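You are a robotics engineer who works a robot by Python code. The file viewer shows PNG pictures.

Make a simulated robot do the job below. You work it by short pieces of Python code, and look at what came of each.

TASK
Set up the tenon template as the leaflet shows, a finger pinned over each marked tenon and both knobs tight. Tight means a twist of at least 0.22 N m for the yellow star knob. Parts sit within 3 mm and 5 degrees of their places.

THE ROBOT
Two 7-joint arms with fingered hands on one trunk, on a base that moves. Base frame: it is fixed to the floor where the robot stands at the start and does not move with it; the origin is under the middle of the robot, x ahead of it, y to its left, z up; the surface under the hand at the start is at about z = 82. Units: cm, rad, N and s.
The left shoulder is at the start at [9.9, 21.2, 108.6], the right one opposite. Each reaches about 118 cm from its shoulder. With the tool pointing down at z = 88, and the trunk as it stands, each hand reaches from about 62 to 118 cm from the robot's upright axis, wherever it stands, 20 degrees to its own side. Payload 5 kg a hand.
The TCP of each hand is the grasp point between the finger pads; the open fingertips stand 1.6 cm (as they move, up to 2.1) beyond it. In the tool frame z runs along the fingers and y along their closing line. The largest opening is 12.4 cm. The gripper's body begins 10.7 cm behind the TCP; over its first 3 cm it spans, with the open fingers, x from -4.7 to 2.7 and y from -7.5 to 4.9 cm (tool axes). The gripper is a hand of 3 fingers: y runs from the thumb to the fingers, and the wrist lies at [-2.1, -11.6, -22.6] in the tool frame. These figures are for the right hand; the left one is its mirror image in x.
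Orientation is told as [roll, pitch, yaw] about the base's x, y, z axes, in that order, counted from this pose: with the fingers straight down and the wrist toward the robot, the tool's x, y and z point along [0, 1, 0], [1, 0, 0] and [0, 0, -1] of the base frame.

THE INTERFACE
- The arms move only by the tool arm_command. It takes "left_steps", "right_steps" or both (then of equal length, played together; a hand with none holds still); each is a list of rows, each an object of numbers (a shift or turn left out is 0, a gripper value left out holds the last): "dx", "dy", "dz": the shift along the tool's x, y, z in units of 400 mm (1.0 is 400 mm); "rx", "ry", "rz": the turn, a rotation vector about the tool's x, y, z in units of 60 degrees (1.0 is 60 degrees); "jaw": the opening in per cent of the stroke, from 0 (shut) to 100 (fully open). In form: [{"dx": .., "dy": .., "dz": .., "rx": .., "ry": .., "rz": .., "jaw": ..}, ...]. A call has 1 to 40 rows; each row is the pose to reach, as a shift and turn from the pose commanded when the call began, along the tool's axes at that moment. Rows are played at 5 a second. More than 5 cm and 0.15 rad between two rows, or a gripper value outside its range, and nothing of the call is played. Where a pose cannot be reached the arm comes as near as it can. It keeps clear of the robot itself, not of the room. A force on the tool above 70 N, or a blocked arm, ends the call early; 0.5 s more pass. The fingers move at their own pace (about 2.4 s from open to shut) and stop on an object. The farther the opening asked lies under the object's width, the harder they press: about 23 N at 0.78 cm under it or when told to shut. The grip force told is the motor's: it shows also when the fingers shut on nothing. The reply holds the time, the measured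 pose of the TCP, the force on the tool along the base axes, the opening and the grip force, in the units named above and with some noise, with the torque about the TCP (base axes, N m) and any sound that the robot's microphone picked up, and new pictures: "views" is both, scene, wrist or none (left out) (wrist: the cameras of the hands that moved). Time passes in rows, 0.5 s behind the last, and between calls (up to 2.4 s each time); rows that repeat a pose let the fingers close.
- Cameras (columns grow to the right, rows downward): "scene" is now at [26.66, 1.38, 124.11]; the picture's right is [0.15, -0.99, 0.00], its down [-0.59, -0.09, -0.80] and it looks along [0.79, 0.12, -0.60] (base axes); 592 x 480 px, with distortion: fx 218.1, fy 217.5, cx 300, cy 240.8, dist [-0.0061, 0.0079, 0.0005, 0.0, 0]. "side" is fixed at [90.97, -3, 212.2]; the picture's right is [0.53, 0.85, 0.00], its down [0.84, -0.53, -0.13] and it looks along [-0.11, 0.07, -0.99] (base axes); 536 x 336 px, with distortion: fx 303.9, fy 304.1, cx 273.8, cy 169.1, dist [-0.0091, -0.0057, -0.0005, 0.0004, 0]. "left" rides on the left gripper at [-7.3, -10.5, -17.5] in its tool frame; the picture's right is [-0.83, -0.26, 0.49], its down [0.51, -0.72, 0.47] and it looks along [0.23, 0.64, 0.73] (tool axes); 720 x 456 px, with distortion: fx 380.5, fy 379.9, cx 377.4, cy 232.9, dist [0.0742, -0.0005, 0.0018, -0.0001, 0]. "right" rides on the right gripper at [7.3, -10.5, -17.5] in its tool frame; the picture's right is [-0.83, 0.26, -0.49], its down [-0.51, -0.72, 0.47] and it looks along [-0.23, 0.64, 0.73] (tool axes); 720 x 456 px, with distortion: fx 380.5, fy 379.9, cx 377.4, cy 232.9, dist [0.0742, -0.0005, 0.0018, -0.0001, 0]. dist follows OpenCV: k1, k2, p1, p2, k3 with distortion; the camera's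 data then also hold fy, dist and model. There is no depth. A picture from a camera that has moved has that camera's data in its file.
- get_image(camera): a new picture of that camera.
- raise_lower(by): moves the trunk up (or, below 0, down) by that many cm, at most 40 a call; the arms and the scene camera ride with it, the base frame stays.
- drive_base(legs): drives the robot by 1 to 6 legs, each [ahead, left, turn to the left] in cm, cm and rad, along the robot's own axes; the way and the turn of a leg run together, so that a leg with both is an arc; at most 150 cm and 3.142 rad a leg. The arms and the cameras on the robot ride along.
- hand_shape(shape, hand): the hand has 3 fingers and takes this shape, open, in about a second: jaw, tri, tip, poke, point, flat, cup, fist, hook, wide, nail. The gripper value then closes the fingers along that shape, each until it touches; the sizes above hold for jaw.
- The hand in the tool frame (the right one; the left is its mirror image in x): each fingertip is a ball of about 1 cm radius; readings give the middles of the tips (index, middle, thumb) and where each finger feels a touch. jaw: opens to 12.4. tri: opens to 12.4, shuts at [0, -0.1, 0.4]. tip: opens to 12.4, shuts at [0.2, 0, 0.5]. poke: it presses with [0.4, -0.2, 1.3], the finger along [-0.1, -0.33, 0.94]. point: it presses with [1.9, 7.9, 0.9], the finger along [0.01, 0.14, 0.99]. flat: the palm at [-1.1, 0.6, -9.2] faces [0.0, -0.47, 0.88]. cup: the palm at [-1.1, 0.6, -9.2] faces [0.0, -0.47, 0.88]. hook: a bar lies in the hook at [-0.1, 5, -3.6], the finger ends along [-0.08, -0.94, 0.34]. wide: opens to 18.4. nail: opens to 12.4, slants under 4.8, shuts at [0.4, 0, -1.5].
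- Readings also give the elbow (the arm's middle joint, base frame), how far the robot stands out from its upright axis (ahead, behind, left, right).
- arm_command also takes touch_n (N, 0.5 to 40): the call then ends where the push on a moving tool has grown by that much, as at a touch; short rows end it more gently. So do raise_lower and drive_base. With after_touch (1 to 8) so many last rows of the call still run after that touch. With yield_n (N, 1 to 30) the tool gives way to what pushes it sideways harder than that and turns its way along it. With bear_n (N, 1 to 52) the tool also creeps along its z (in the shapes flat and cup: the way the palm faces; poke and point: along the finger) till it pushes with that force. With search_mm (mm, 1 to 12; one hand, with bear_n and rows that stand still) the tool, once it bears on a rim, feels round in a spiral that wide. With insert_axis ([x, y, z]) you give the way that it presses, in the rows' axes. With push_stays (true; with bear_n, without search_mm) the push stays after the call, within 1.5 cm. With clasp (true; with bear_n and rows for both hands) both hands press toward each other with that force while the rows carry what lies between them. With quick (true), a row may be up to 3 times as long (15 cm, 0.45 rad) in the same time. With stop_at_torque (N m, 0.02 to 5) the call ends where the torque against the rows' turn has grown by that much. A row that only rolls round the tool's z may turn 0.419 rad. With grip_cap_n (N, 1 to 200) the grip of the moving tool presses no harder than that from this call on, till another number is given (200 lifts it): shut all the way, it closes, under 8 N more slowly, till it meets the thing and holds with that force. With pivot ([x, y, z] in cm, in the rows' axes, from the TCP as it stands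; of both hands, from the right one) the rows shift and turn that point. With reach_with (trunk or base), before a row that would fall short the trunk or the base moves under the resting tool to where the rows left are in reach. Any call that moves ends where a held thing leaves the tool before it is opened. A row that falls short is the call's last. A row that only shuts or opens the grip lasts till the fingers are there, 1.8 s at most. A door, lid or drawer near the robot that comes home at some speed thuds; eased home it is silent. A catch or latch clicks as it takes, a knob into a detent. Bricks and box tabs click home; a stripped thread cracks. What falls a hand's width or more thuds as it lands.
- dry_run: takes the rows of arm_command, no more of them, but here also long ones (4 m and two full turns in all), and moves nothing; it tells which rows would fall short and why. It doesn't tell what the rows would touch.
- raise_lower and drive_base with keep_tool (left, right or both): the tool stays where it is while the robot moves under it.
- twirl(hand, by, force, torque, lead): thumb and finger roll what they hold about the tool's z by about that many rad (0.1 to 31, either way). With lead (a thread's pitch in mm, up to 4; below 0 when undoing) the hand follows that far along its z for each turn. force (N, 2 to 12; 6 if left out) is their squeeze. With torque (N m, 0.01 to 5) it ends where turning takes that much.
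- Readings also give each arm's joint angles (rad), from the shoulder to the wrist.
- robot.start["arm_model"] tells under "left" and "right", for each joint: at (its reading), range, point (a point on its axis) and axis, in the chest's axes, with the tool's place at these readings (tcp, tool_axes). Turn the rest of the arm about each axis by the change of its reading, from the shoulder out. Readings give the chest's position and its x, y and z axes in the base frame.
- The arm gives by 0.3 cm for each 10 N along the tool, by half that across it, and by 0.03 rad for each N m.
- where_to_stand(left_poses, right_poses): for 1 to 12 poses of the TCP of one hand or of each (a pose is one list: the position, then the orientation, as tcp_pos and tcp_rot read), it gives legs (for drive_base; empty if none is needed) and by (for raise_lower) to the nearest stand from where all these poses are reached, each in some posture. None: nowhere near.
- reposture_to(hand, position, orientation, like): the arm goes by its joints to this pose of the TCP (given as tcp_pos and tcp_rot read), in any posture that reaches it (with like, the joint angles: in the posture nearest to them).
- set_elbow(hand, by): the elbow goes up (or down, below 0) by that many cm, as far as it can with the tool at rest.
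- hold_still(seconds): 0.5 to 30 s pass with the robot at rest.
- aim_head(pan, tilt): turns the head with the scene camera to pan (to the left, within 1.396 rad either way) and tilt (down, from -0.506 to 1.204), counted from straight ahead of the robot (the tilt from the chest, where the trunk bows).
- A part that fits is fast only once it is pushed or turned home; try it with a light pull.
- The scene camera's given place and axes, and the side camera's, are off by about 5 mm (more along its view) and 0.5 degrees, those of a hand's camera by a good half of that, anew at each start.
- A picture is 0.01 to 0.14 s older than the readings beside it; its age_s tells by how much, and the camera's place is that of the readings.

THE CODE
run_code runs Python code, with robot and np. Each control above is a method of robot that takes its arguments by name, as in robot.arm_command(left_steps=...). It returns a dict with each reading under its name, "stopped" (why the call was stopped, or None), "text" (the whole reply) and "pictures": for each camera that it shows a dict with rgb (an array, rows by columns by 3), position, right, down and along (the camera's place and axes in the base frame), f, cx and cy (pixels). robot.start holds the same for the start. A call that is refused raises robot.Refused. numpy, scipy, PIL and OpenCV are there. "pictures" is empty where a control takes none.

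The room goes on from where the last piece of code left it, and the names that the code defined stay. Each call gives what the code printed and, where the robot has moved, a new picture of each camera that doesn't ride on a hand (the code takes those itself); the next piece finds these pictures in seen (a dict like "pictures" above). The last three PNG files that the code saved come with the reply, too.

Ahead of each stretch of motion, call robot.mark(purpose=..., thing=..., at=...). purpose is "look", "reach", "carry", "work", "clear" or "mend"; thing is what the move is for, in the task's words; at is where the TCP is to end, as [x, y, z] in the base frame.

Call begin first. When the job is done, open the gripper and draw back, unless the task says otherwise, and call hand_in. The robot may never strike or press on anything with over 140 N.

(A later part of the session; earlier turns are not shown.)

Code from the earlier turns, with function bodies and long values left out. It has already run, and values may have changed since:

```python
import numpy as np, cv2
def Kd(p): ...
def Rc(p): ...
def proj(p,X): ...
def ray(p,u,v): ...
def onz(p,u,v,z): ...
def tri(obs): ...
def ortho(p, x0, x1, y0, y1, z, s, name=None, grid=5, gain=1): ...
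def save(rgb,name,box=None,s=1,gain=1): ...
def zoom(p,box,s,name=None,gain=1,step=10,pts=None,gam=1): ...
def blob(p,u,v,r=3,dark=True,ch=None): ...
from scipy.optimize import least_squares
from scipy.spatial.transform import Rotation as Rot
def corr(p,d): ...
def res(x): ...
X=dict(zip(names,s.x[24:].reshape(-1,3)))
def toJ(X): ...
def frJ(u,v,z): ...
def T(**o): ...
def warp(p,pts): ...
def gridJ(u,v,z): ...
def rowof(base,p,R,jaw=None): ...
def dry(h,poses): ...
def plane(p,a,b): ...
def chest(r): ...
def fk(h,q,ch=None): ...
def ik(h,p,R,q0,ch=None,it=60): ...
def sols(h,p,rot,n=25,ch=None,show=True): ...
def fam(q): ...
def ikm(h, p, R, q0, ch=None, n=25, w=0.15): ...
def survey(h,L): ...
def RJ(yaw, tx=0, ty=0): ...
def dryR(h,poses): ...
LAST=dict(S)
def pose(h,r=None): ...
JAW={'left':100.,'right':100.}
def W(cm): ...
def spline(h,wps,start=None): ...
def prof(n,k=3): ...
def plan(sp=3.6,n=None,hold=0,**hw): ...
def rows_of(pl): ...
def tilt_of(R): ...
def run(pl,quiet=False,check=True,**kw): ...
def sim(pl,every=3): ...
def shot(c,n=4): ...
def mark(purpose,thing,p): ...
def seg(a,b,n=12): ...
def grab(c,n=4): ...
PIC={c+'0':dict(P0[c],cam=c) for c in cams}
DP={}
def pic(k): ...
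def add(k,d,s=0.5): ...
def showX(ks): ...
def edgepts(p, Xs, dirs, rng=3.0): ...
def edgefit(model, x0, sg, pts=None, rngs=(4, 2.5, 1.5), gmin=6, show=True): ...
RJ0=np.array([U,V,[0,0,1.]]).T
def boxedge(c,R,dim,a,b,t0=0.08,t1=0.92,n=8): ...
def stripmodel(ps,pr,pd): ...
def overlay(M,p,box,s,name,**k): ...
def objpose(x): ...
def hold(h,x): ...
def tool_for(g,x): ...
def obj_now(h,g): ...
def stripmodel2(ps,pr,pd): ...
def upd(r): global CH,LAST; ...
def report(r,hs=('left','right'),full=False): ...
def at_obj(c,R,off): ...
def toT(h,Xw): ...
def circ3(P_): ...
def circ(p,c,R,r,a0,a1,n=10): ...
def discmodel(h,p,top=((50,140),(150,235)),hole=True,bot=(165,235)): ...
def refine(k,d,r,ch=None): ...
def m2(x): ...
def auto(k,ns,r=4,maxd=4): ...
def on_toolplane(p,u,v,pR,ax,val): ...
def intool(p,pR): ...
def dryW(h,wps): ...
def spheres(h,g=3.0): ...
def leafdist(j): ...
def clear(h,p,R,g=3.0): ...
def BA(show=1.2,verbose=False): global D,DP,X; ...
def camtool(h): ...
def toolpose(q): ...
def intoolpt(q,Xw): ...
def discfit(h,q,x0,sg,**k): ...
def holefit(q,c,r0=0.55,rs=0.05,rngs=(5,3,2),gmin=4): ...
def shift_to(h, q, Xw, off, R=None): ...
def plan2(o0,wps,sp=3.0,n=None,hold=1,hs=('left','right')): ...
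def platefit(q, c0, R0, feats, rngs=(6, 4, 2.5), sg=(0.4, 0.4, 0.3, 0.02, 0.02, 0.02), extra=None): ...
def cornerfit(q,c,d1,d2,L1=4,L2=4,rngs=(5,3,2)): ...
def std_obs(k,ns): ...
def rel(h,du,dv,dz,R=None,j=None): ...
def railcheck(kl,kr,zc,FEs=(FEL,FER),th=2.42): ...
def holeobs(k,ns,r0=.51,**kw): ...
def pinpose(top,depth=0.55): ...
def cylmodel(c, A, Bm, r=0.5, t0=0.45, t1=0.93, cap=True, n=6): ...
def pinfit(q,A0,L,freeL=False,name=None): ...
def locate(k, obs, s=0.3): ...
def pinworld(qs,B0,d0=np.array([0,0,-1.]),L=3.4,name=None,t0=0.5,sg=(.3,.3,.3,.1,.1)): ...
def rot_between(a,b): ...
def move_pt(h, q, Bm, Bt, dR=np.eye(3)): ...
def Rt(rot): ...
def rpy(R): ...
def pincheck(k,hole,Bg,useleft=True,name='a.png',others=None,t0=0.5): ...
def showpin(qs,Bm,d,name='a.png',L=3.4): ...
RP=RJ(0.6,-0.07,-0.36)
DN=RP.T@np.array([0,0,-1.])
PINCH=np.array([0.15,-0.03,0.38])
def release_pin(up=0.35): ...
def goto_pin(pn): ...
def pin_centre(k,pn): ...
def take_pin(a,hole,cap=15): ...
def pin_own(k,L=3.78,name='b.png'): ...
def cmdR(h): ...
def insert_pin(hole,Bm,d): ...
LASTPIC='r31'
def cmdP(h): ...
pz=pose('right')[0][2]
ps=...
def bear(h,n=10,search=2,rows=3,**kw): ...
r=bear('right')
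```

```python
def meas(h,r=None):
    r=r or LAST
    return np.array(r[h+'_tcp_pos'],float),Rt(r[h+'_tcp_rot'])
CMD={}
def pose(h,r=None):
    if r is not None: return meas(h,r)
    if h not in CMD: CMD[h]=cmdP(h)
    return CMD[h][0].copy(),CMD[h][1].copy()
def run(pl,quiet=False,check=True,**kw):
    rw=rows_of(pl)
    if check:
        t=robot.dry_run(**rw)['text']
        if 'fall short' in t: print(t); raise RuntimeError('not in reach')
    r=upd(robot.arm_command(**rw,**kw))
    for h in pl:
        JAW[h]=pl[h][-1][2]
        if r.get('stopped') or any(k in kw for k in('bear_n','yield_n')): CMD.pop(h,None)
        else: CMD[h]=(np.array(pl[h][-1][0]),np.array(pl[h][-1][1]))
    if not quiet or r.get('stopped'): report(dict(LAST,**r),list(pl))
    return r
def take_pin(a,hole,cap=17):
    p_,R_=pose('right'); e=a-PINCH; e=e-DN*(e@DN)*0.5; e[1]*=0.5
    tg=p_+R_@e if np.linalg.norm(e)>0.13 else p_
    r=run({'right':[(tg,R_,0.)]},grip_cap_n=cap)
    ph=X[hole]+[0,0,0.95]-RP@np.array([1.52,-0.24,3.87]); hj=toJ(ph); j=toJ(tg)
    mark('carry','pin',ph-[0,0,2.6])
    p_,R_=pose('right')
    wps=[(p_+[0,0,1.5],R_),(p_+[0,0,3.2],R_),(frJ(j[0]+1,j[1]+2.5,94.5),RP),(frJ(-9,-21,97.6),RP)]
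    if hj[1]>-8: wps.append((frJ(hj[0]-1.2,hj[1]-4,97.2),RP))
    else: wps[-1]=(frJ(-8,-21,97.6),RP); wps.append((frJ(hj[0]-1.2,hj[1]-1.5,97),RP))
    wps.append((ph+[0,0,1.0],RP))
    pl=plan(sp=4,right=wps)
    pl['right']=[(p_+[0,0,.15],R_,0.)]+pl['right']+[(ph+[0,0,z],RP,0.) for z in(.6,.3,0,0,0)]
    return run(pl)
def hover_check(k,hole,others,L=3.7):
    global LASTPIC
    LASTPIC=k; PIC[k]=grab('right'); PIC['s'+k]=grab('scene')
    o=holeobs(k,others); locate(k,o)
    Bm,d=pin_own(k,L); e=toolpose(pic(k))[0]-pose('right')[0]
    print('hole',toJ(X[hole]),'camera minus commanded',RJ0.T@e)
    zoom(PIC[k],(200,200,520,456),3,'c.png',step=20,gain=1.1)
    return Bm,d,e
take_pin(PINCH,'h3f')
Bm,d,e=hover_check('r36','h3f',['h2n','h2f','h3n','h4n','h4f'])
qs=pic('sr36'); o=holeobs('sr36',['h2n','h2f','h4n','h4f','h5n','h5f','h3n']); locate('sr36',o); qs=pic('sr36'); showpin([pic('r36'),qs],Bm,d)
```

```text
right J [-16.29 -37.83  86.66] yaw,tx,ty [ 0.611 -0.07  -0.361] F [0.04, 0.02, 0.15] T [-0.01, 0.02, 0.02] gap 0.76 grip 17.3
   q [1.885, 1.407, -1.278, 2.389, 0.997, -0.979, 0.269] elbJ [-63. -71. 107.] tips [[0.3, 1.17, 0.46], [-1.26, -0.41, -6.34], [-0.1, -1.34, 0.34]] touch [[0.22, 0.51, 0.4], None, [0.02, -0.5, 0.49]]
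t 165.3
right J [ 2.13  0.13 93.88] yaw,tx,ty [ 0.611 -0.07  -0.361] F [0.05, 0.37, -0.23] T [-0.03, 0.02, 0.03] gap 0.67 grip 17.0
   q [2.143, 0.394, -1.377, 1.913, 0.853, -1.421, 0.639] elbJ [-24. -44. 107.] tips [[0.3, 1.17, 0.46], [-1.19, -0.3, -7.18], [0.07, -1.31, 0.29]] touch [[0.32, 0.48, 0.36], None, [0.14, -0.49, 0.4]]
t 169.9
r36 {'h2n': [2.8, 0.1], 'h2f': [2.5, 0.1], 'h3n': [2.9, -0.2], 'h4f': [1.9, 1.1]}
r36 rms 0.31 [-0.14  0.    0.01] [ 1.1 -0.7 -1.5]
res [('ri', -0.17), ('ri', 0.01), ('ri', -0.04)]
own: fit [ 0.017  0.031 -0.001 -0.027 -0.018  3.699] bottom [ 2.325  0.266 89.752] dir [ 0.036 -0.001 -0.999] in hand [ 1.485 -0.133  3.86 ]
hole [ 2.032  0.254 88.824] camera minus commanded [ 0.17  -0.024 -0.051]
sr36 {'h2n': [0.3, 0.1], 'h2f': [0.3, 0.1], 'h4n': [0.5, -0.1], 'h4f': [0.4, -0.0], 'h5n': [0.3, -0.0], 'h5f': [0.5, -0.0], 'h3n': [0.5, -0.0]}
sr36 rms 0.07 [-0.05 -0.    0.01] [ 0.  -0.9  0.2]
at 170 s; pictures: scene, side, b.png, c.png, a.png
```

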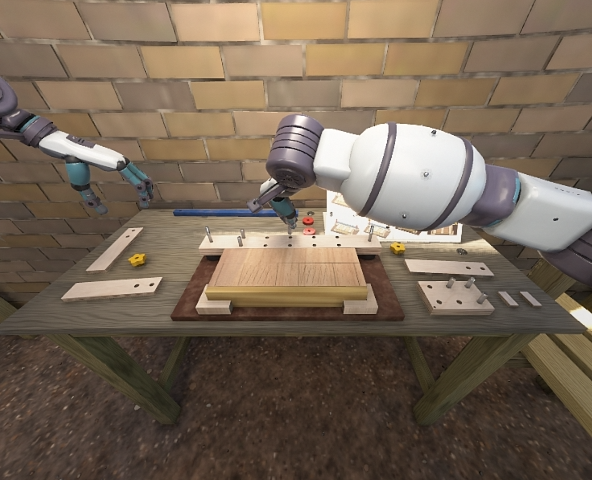

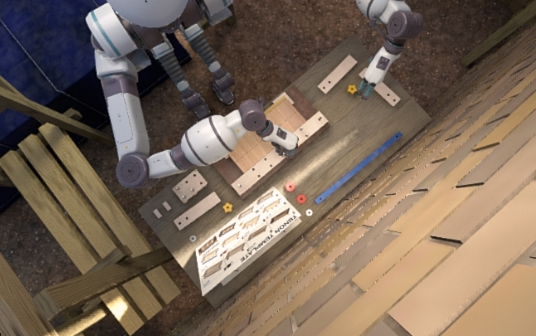

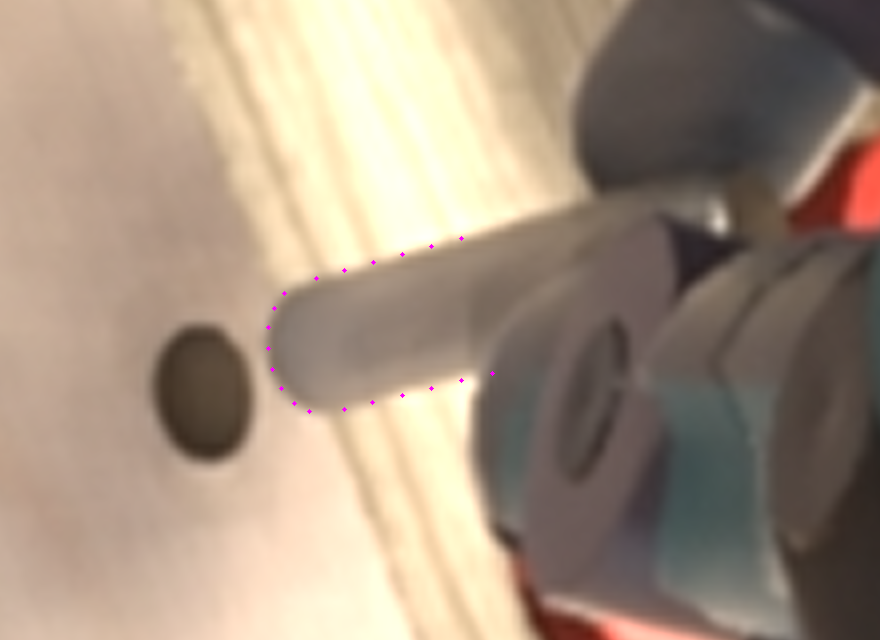

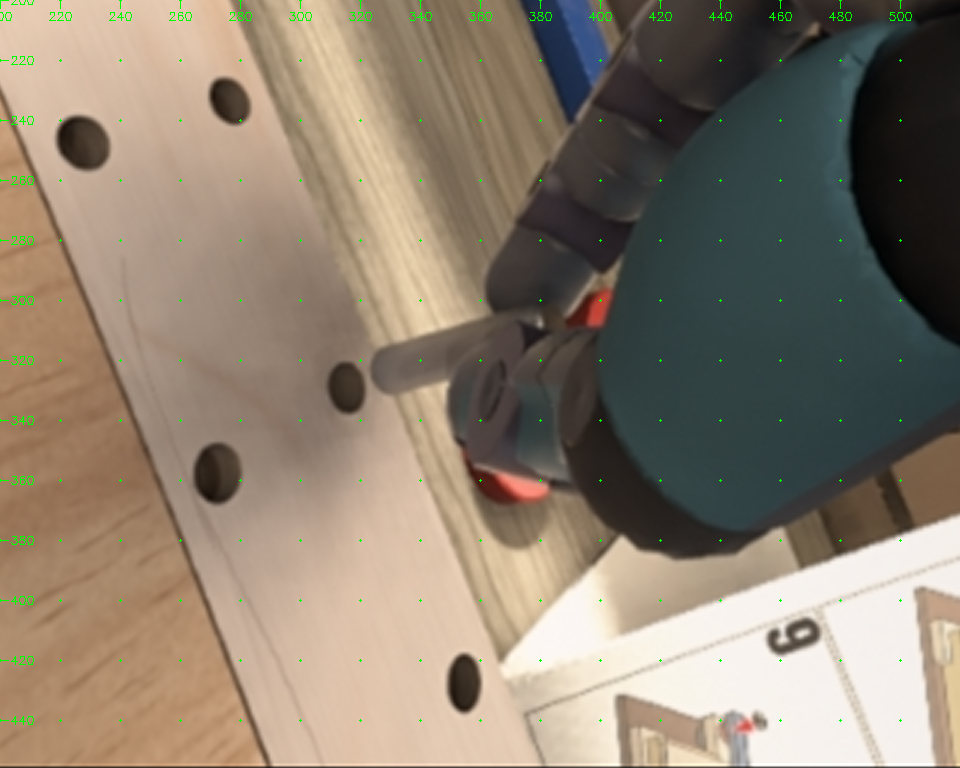

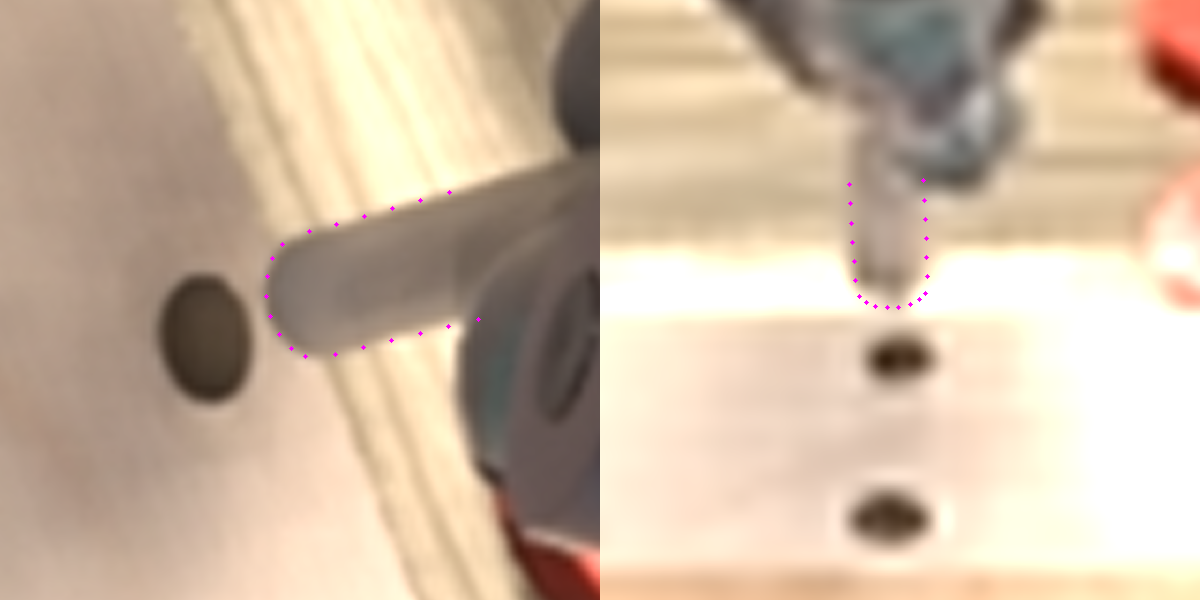

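```python
MOD={'h%d%s'%(i+1,nf):np.array([uu,vv]) for i,vv in enumerate([12.97,6.485,0,-6.485,-12.97]) for nf,uu in(('n',-1.8),('f',1.8))}
def f(x): 
    R=np.array([[np.cos(x[2]),-np.sin(x[2])],[np.sin(x[2]),np.cos(x[2])]]); return {k:x[:2]+R@MOD[k] for k in MOD}
x=least_squares(lambda x:np.concatenate([f(x)[k]-toJ(X[k])[:2] for k in MOD if k[1]!='3']),[0,0,0.]).x; print(x)
for k,v_ in f(x).items(): X[k]=frJ(*v_,88.825)
def settle_pin(k,hole,others,Bh,dh):
    global LASTPIC
    LASTPIC=k; PIC[k]=grab('right'); locate(k,holeobs(k,others)); q=pic(k); pc,Rc_=toolpose(q); Bm=pc+Rc_@Bh
    print('need',toJ(X[hole])-toJ(Bm),'dir',RJ0.T@Rc_@dh,'e',RJ0.T@(pc-pose('right')[0])); showpin([q],Bm,Rc_@dh); return Bm,Rc_@dh
def approach_pin(k,hole,others,Bm,d,f=0.6):
    q=pic(k); pc,Rc_=toolpose(q); Bh=Rc_.T@(Bm-pc); dh=Rc_.T@d
    ang=Rot.from_matrix(rot_between(d,np.array([0,0,-1.]))).as_rotvec(); dR=Rot.from_rotvec(ang*f if np.linalg.norm(ang)>0.04 else ang*0).as_matrix()
    run(plan(n=3,right=[move_pt('right',q,Bm,X[hole]+[0,0,0.33],dR)],hold=2),quiet=True)
    return settle_pin(k+'b',hole,others,Bh,dh)
def push_pin(hole,Bm):
    gap=Bm[2]-X[hole][2]; pz=meas('right')[0][2]; n_=toJ(X[hole])-toJ(Bm)
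    ps=[rel('right',n_[0],n_[1],hh-gap,j=0.) for hh in(gap-.05,gap-.15,-0.05,-0.35,-0.65,-0.95,-1.25,-1.55,-1.85,-2.1,-2.25,-2.25)]
    run({'right':ps},touch_n=10); dep=-(gap+meas('right')[0][2]-pz); print('depth %.2f'%dep); return dep
oth=['h2n','h2f','h3n','h4f']
locate('r36',holeobs('r36',oth+['h3f'])); Bm,d=pin_own('r36',3.7)
Bm,d=approach_pin('r36','h3f',oth,Bm,d)
```

```text
[0.27  0.203 0.004]
r36 {'h2n': [-0.0, 0.1], 'h2f': [-0.0, 0.1], 'h3n': [-0.2, 0.1], 'h4f': [-0.1, 0.4], 'h3f': [-0.2, 0.1]}
r36 rms 0.09 [-0.13 -0.01  0.01] [ 1.1 -0.9 -1.6]
res [('ri', -0.17), ('ri', 0.01), ('ri', -0.04)]
own: fit [ 0.017  0.031 -0.001 -0.027 -0.018  3.699] bottom [ 2.333  0.272 89.757] dir [ 0.036 -0.001 -0.999] in hand [ 1.485 -0.133  3.86 ]
r36b {'h2n': [1.0, -0.3], 'h2f': [0.8, -0.1], 'h3n': [0.6, -0.2], 'h4f': [0.4, 0.4]}
r36b rms 0.10 [-0.04  0.02  0.01] [ 0.9 -0.5 -1.8]
need [-0.006  0.055 -0.309] dir [ 0.034 -0.002 -0.999] e [ 0.194 -0.07  -0.067]
at 171 s; pictures: scene, side, b.png, a.png
```

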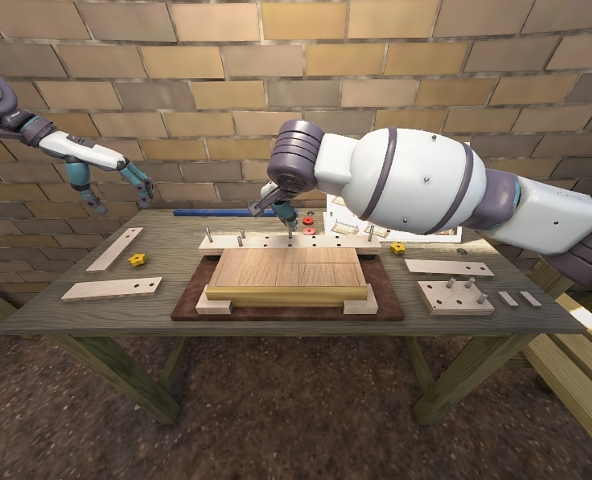

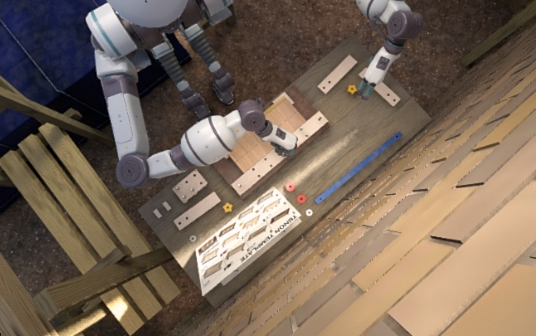

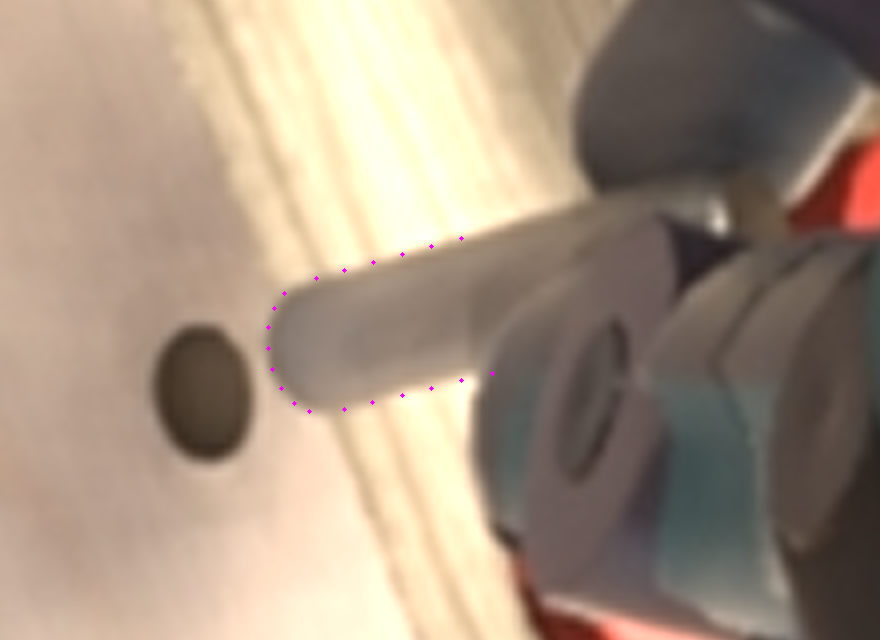

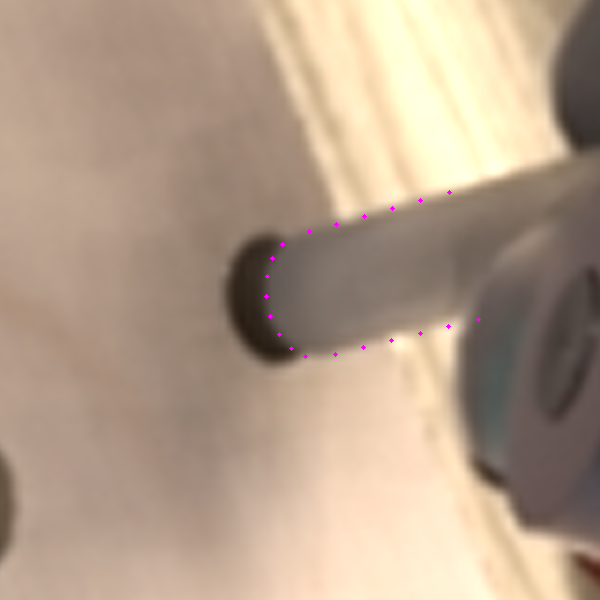

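```python
dep=push_pin('h3f',Bm)
PIC['r37']=grab('right'); zoom(PIC['r37'],(280,250,430,380),6,'a.png',gain=1.5)
```

```text
STOPPED: stopped in row 7 (right hand): the force on the tool changed by as much as was asked; the commanded pose now lies on the row's line, as far along as the tool got
right J [ 1.71  0.25 92.67] yaw,tx,ty [ 0.61  -0.075 -0.362] F [-0.1, 0.9, 0.4] T [-0.01, -0.02, -0.01] gap 0.51 grip 17.1
   q [2.126, 0.398, -1.393, 1.927, 0.827, -1.412, 0.658] elbJ [-24. -44. 106.] tips [[0.35, 1.05, 0.52], [-1.19, -0.3, -7.18], [0.1, -1.03, 0.26]] touch [[0.22, 0.62, 0.43], None, [0.18, -0.38, 0.4]]
t 173.0
depth 0.34
at 173 s; pictures: scene, side, a.png
```

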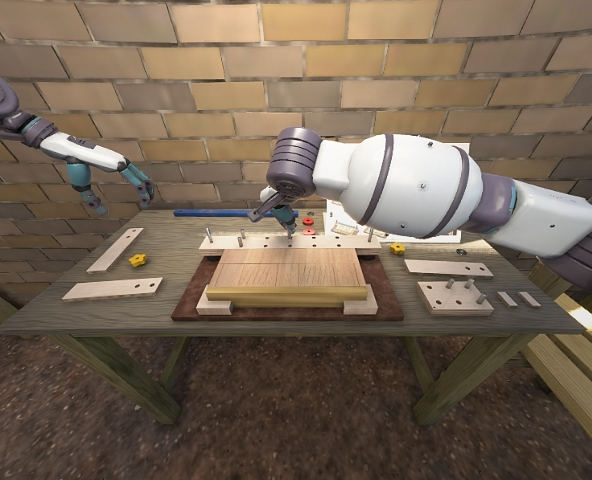

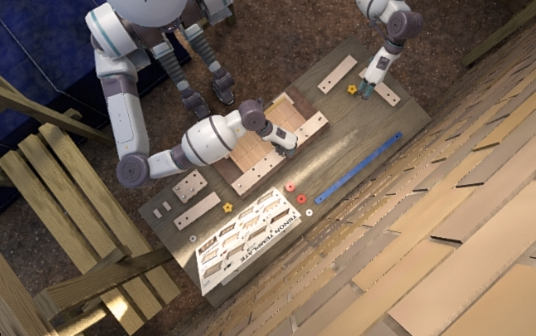

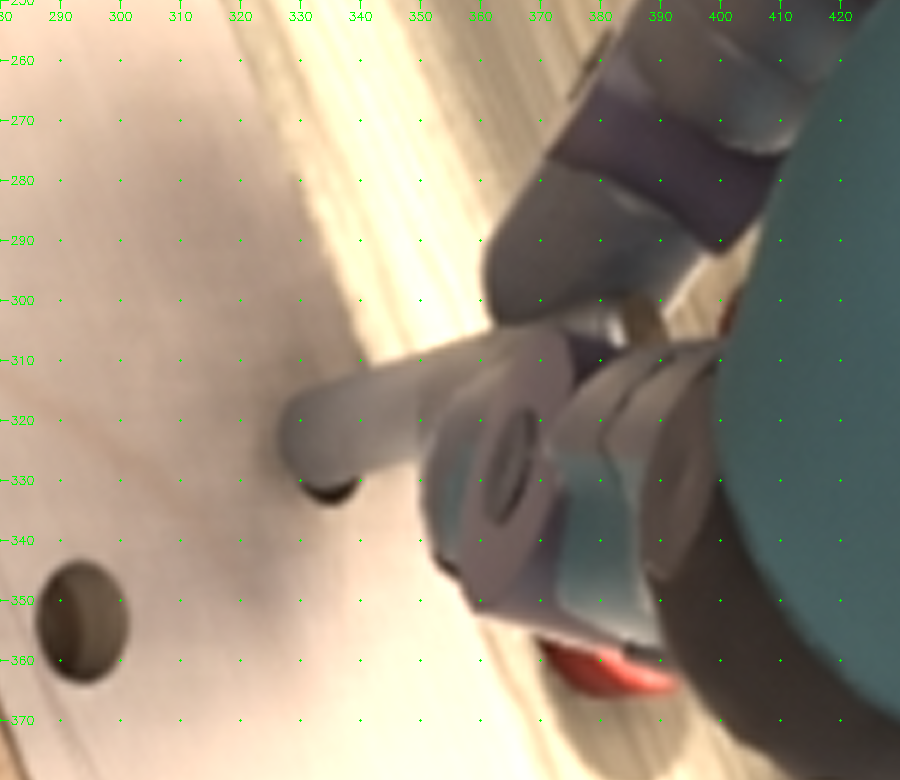

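```python
locate('r37',holeobs('r37',oth)); q=pic('r37'); pc,Rc_=toolpose(q)
print('cam',toJ(pc),'cmd',toJ(pose('right')[0]),'before: cam',toJ(toolpose(pic('r36b'))[0]))
def pin_on(q,z,Bg,d0,name='a.png'):
    # the pin's end rests at height z
    def ends(x):
        Bm=np.r_[Bg[:2]+x[:2],z]; d=Rot.from_rotvec([x[2],x[3],0]).as_matrix()@d0; return Bm-d*3.2,Bm
    def m(x):
        o=cylmodel(q,*ends(x),t0=0.5,t1=0.85); c=o[2]; o[2]=(c[0],c[1][1:-2],c[2][1:-2]); return o
    x=edgefit(m,np.zeros(4),[.3,.3,.04,.04],gmin=3,rngs=(4,3,2)); A,Bm=ends(x)
    uv=np.round(proj(q,Bm)); zoom(q,np.r_[uv-30,uv+30],12,name,step=0,gain=1.3,pts=np.vstack([proj(q,Xs) for q_,Xs,ds in m(x)]+[proj(q,circ(q,X[HOLE],np.eye(3),.51,0,6.28,25)[1])]))
    return Bm,(Bm-A)/3.2
HOLE='h3f'
B5,d5=pin_on(q,88.825,onz(q,333,321.5,88.825),np.array([0,0,-1.])); print(toJ(B5),RJ0.T@d5,toJ(X['h3f']))
PIC['s37']=grab('scene'); locate('s37',holeobs('s37',['h2n','h2f','h4n','h4f','h5n','h5f','h3n'])); showpin([pic('s37')],B5,d5,'b.png')
```

```text
r37 {'h2n': [1.6, 1.6], 'h2f': [1.2, 1.6], 'h3n': [1.2, 1.5], 'h4f': [0.9, 1.6]}
r37 rms 0.08 [-0.06 -0.07 -0.03] [ 1.2 -0.4 -0.8]
cam [ 1.833  0.33  92.633] cmd [ 1.758  0.077 92.663] before: cam [ 1.959  0.05  93.27 ]
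res [('ri', -0.11), ('ri', -0.04), ('ri', 0.01)]
[ 1.818  0.427 88.825] [-0.012 -0.044 -0.999] [ 2.07   0.21  88.825]
s37 {'h2n': [0.4, 0.0], 'h2f': [0.4, 0.0], 'h4n': [0.5, 0.2], 'h4f': [0.4, 0.1], 'h5n': [0.4, 0.1], 'h5f': [0.6, 0.2], 'h3n': [0.5, 0.1]}
s37 rms 0.07 [-0.05 -0.01  0.01] [ 0.3 -1.1 -0.3]
at 173 s; pictures: scene, side, a.png, b.png
```

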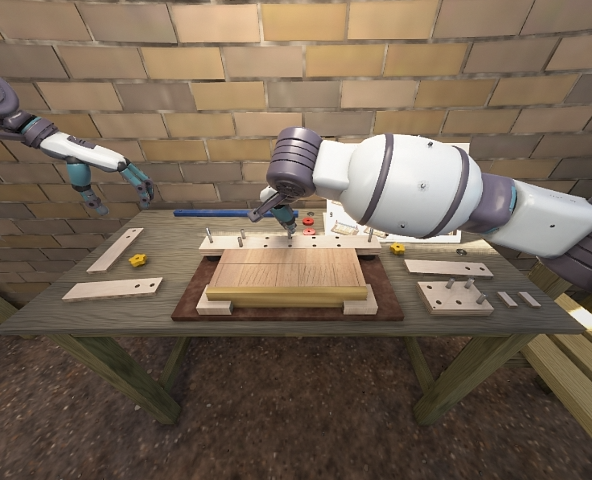

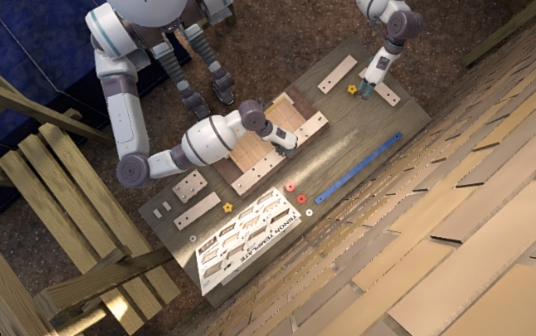

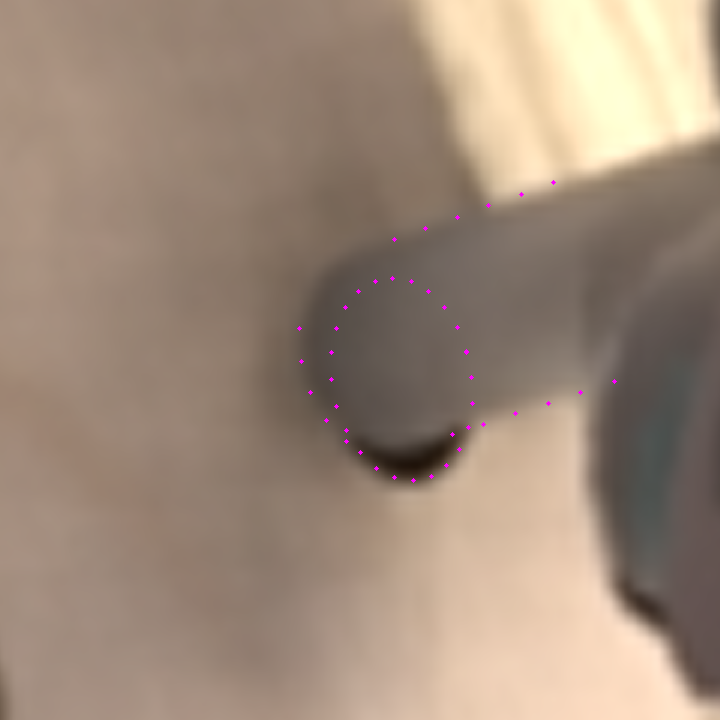

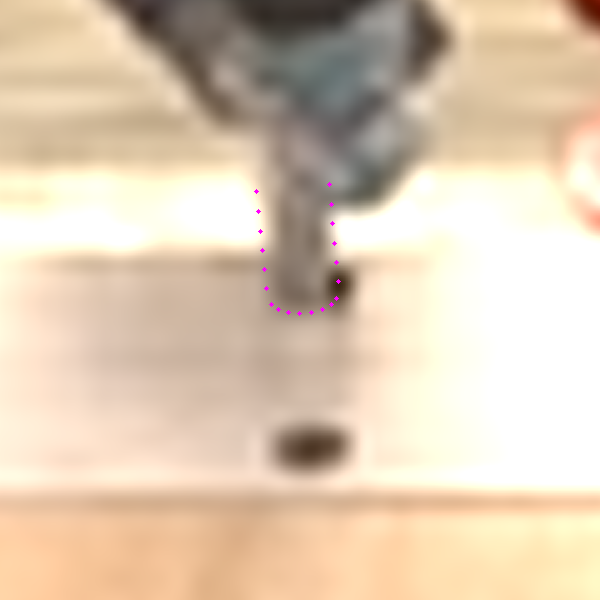

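```python
HOLE='h3f'; oth=['h2n','h2f','h3n','h4f']
PIC['r38']=grab('right'); locate('r38',holeobs('r38',oth)); q=pic('r38')
B6,d6=pin_on(q,X['h3f'][2]+0.0,frJ(1.818,0.427,88.825),RJ0@np.array([-0.012,-0.044,-1]),'a.png')
pc,Rc_=toolpose(q); Bh=Rc_.T@(B6-pc); dh=Rc_.T@d6
print(toJ(B6),RJ0.T@d6,Bh,toJ(pc),toJ(pose('right')[0]),toJ(meas('right')[0]))
zoom(PIC['r38'],(200,200,520,456),3,'c.png',step=20,gain=1.1)
```

```text
r38 {'h2n': [1.6, 1.6], 'h2f': [1.2, 1.6], 'h3n': [1.2, 1.5], 'h4f': [0.9, 1.7]}
r38 rms 0.08 [-0.06 -0.07 -0.03] [ 1.2 -0.4 -0.8]
res [('ri', -0.08), ('ri', -0.02), ('ri', -0.05)]
[ 1.81   0.417 88.825] [-0.02  -0.055 -0.999] [ 1.427 -0.254  3.523] [ 1.833  0.33  92.633] [ 1.758  0.077 92.663] [ 1.713  0.247 92.67 ]
at 173 s; pictures: a.png, c.png
```

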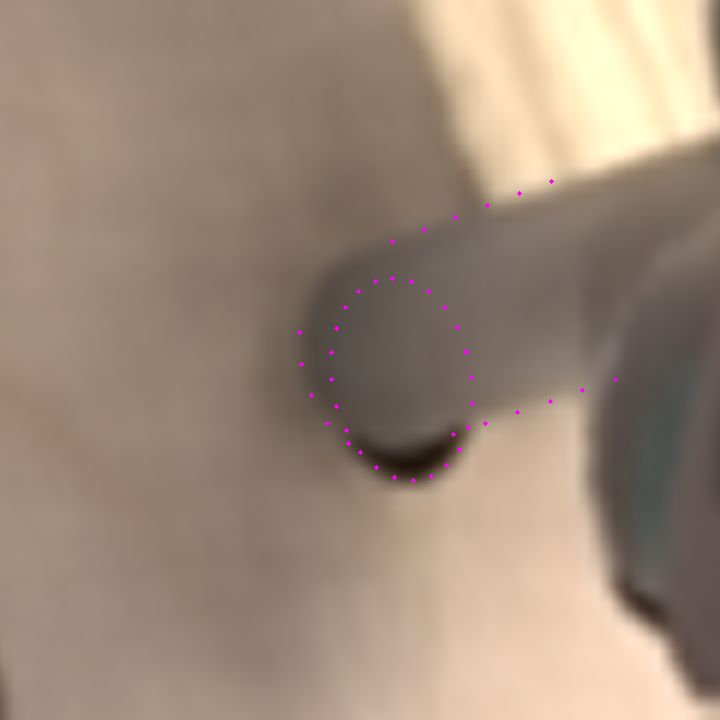

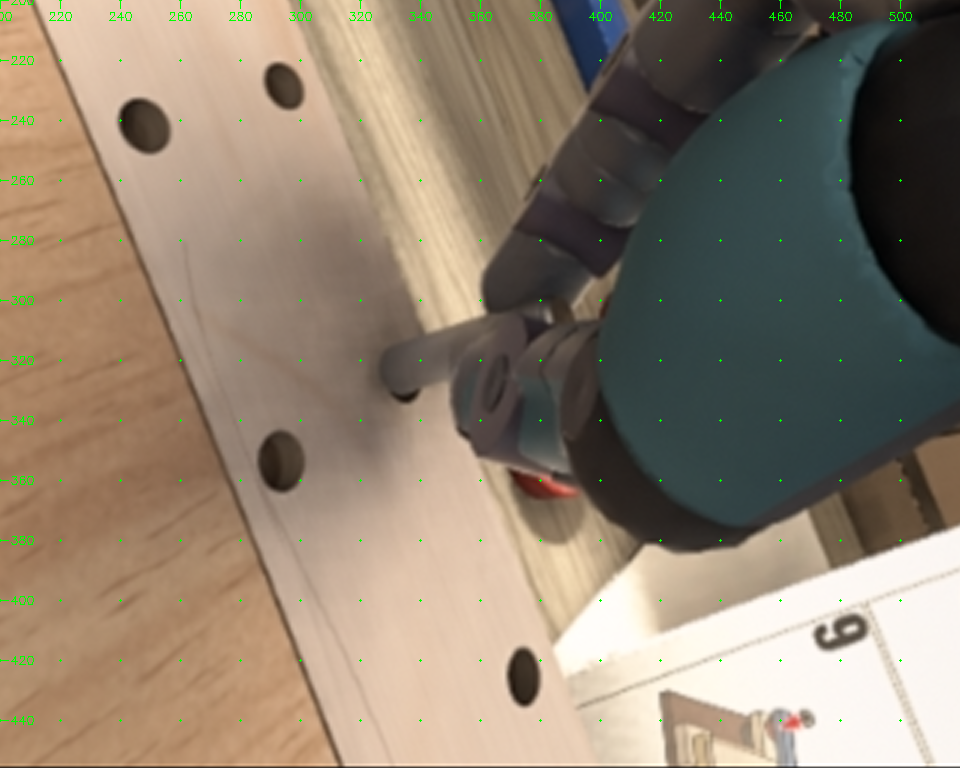

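```python
mark('mend','pin',pose('right')[0]-[0,0,1.5])
ang=Rot.from_matrix(rot_between(d6,np.array([0,0,-1.]))).as_rotvec(); dR=Rot.from_rotvec(ang*0.6).as_matrix()
tg=move_pt('right',q,B6,X['h3f']+[0,0,0.15],dR)
p_,R_=pose('right')
run({'right':[(p_+[0,0,.18],R_,0.),(tg[0],tg[1],0.),(tg[0],tg[1],0.),(tg[0],tg[1],0.)]})
Bm,d=settle_pin('r39','h3f',oth,Bh,dh)
```

```text
right J [ 1.93 -0.17 92.72] yaw,tx,ty [ 0.608 -0.098 -0.342] F [0.6, 0.08, 0.23] T [0.0, 0.03, 0.01] gap 0.51 grip 17.3
   q [2.114, 0.417, -1.381, 1.937, 0.822, -1.389, 0.661] elbJ [-25. -45. 106.] tips [[0.35, 1.05, 0.52], [-1.19, -0.3, -7.18], [0.19, -1.07, 0.32]] touch [[0.31, 0.51, 0.4], None, [0.13, -0.42, 0.4]]
t 173.9
r39 {'h2n': [2.1, 0.8], 'h2f': [1.7, 0.9], 'h3n': [1.6, 0.8], 'h4f': [1.4, 1.2]}
r39 rms 0.11 [-0.08 -0.03 -0.01] [ 1.3 -0.8 -1.4]
need [ 0.059  0.127 -0.142] dir [-0.013 -0.026 -1.001] e [ 0.033  0.139 -0.037]
at 174 s; pictures: scene, side, a.png
```

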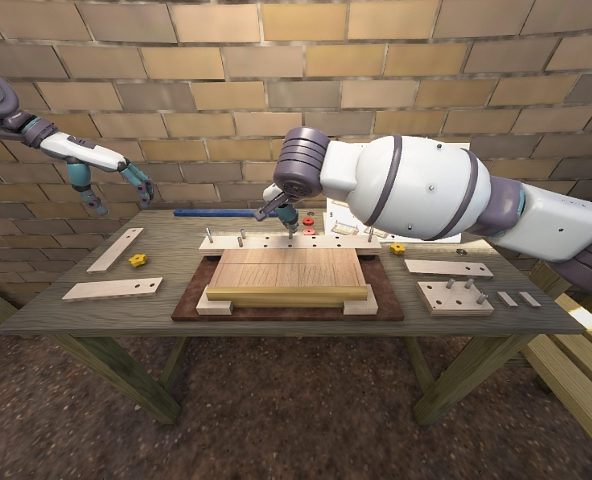

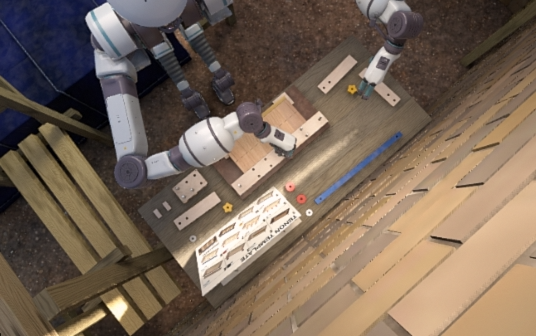

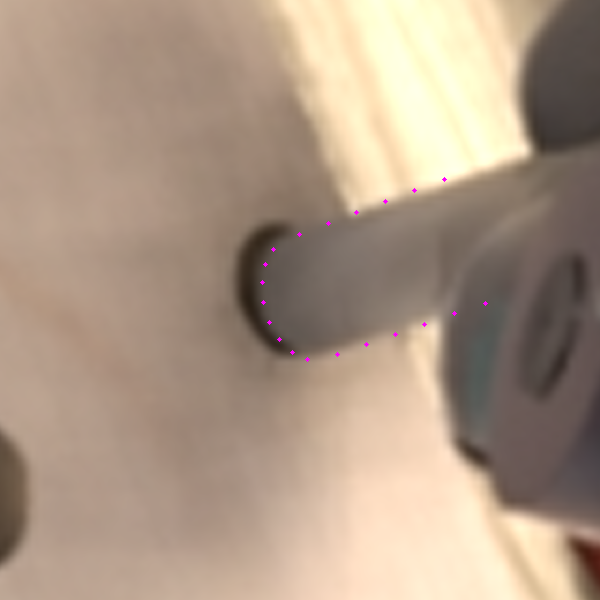

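```python
mark('carry','pin',pose('right')[0]-[0,0,1.7])
def push_pin2(hole,Bm,tn=8,f=0.85):
    gap=Bm[2]-X[hole][2]; pz=meas('right')[0][2]; n_=(toJ(X[hole])-toJ(Bm))*f
    hs=[h_ for h_ in(gap-.03,gap-.08)]+[-0.05,-0.25,-0.5,-0.8,-1.1,-1.4,-1.7,-1.95,-2.1,-2.1]
    ps=[rel('right',n_[0],n_[1],hh-gap,j=0.) for hh in hs]
    run({'right':ps},touch_n=tn); dep=-(gap+meas('right')[0][2]-pz); print('depth %.2f'%dep); return dep
dep=push_pin2('h3f',Bm)
PIC['r40']=grab('right'); zoom(PIC['r40'],(280,270,400,370),7,'c.png',step=0,gain=1.3)
```

```text
right J [ 1.96 -0.04 91.08] yaw,tx,ty [ 0.608 -0.1   -0.342] F [-0.9, -0.3, 5.7] T [-0.05, 0.03, 0.0] gap 0.52 grip 17.1
   q [2.087, 0.417, -1.391, 1.937, 0.789, -1.375, 0.668] elbJ [-25. -46. 105.] tips [[0.35, 1.05, 0.52], [-1.19, -0.3, -7.18], [0.16, -1.08, 0.36]] touch [[0.3, 0.63, 0.42], None, [0.15, -0.43, 0.37]]
t 176.5
depth 1.50
at 177 s; pictures: scene, side, c.png
```

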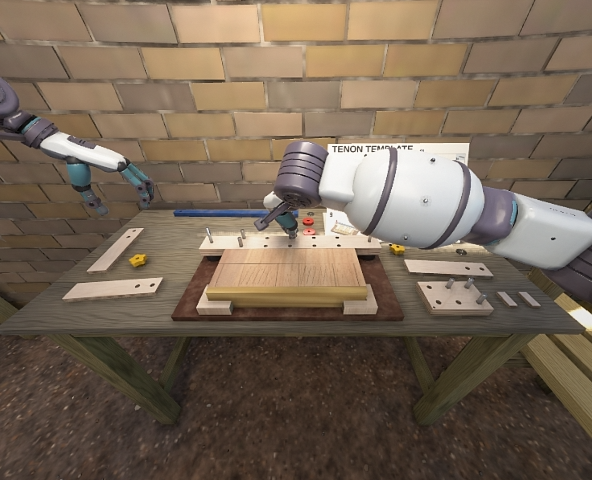

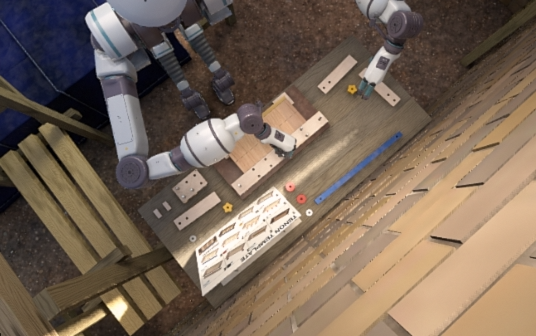

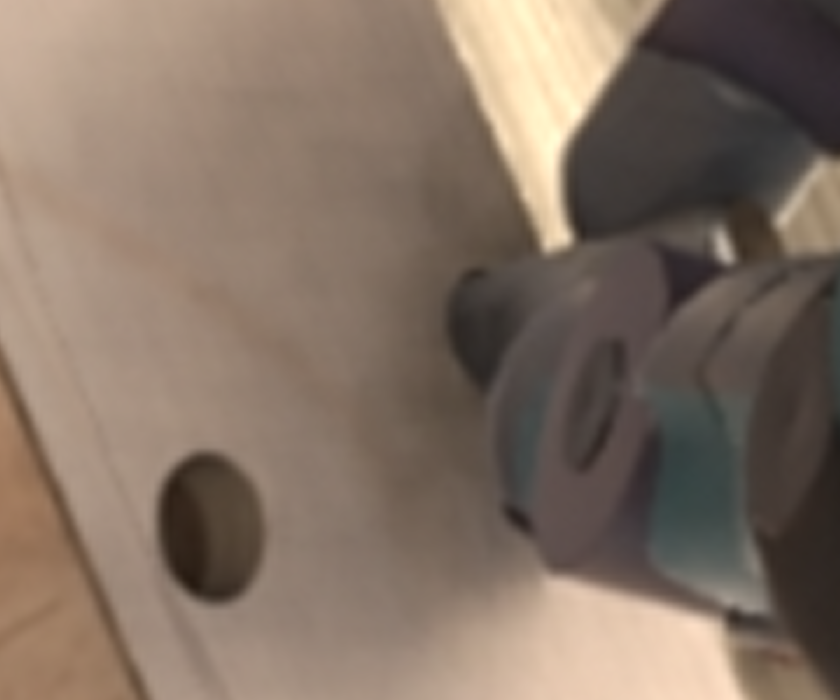

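```python
release_pin(0.3)
goto_pin('pinF2')
a=pin_centre('r41','pinF2')
```

```text
right J [-12.   -37.72  86.78] yaw,tx,ty [ 0.609 -0.07  -0.36 ] F [0.14, 0.22, 0.21] T [0.01, 0.0, 0.05] gap 2.5 grip 0.1
   q [1.916, 1.319, -1.292, 2.292, 1.009, -0.993, 0.239] elbJ [-59. -70. 106.] tips [[0.18, 2.08, 0.48], [-1.25, -0.43, -5.75], [0.02, -2.31, 0.34]] touch None
t 182.4
res [('ri', 0.01), ('ri', -0.08), ('ri', 0.1)]
pin point in hand [ 0.162 -0.225  0.368] shift seen [-0.063  0.138 -0.062]
at 182 s; pictures: scene, side, c.png
```

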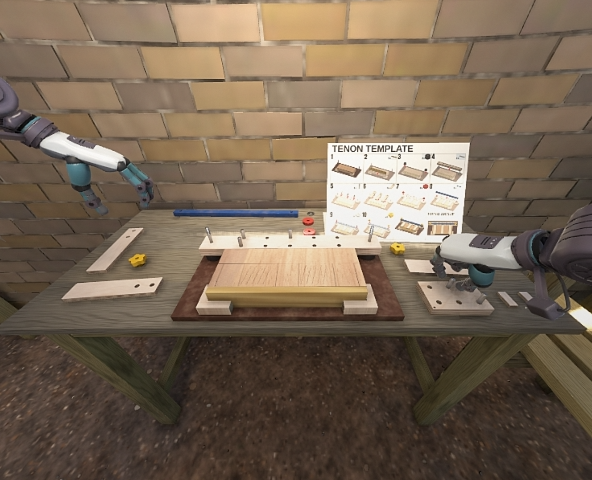

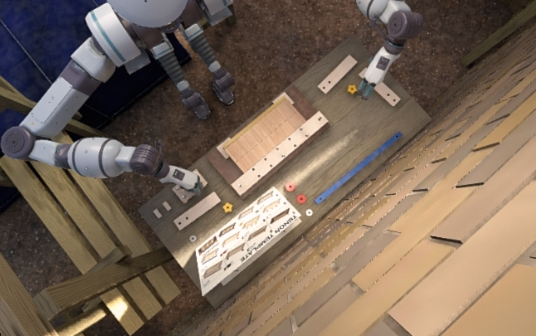

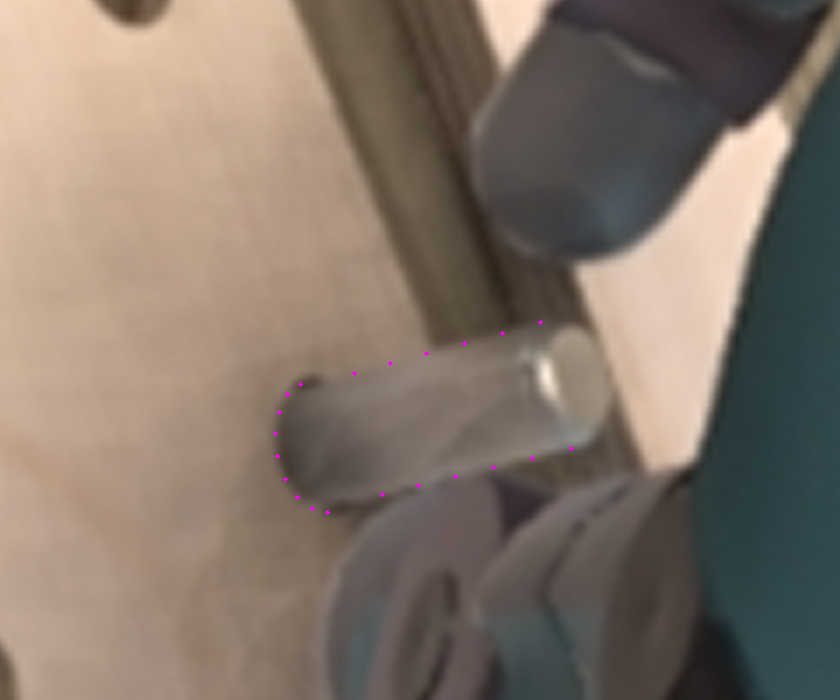

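```python
HOLE='h3n'; oth=['h2n','h2f','h4n','h4f']
take_pin(a,'h3n',cap=20)
Bm,d,e=hover_check('r42','h3n',oth)
```

```text
right J [-11.97 -37.68  86.78] yaw,tx,ty [ 0.609 -0.07  -0.362] F [0.04, 0.17, -0.06] T [-0.01, -0.05, 0.0] gap 0.7 grip 19.9
   q [1.915, 1.319, -1.292, 2.292, 1.009, -0.991, 0.241] elbJ [-59. -70. 106.] tips [[0.65, 0.91, 0.43], [-1.29, -0.41, -6.38], [-0.14, -1.29, 0.25]] touch [[0.39, 0.21, 0.49], None, [0.06, -0.66, 0.32]]
t 184.1
right J [-1.47  0.21 94.08] yaw,tx,ty [ 0.61 -0.07 -0.36] F [0.16, 0.09, -0.44] T [0.0, 0.0, 0.02] gap 0.62 grip 19.9
   q [2.136, 0.41, -1.367, 2.004, 0.848, -1.477, 0.691] elbJ [-25. -45. 107.] tips [[0.32, 0.89, 0.53], [-1.29, -0.21, -7.04], [0.04, -1.34, 0.33]] touch [[0.33, 0.31, 0.44], None, [0.14, -0.74, 0.3]]
t 188.7
r42 {'h2n': [-0.6, -1.9], 'h2f': [-0.3, -1.6], 'h4n': [-0.8, -0.6], 'h4f': [-0.5, -0.5]}
r42 rms 0.08 [0.01 0.1  0.12] [-0.   0.  -2.5]
res [('ri', -0.11), ('ri', 0.04), ('ri', -0.05)]
own: fit [-0.012 -0.004  0.001 -0.009 -0.051  3.7  ] bottom [-1.416  0.061 89.871] dir [ 0.041 -0.037 -0.998] in hand [ 1.348 -0.441  3.888]
hole [-1.53   0.195 88.825] camera minus commanded [0.162 0.119 0.066]
at 189 s; pictures: scene, side, b.png, c.png
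```

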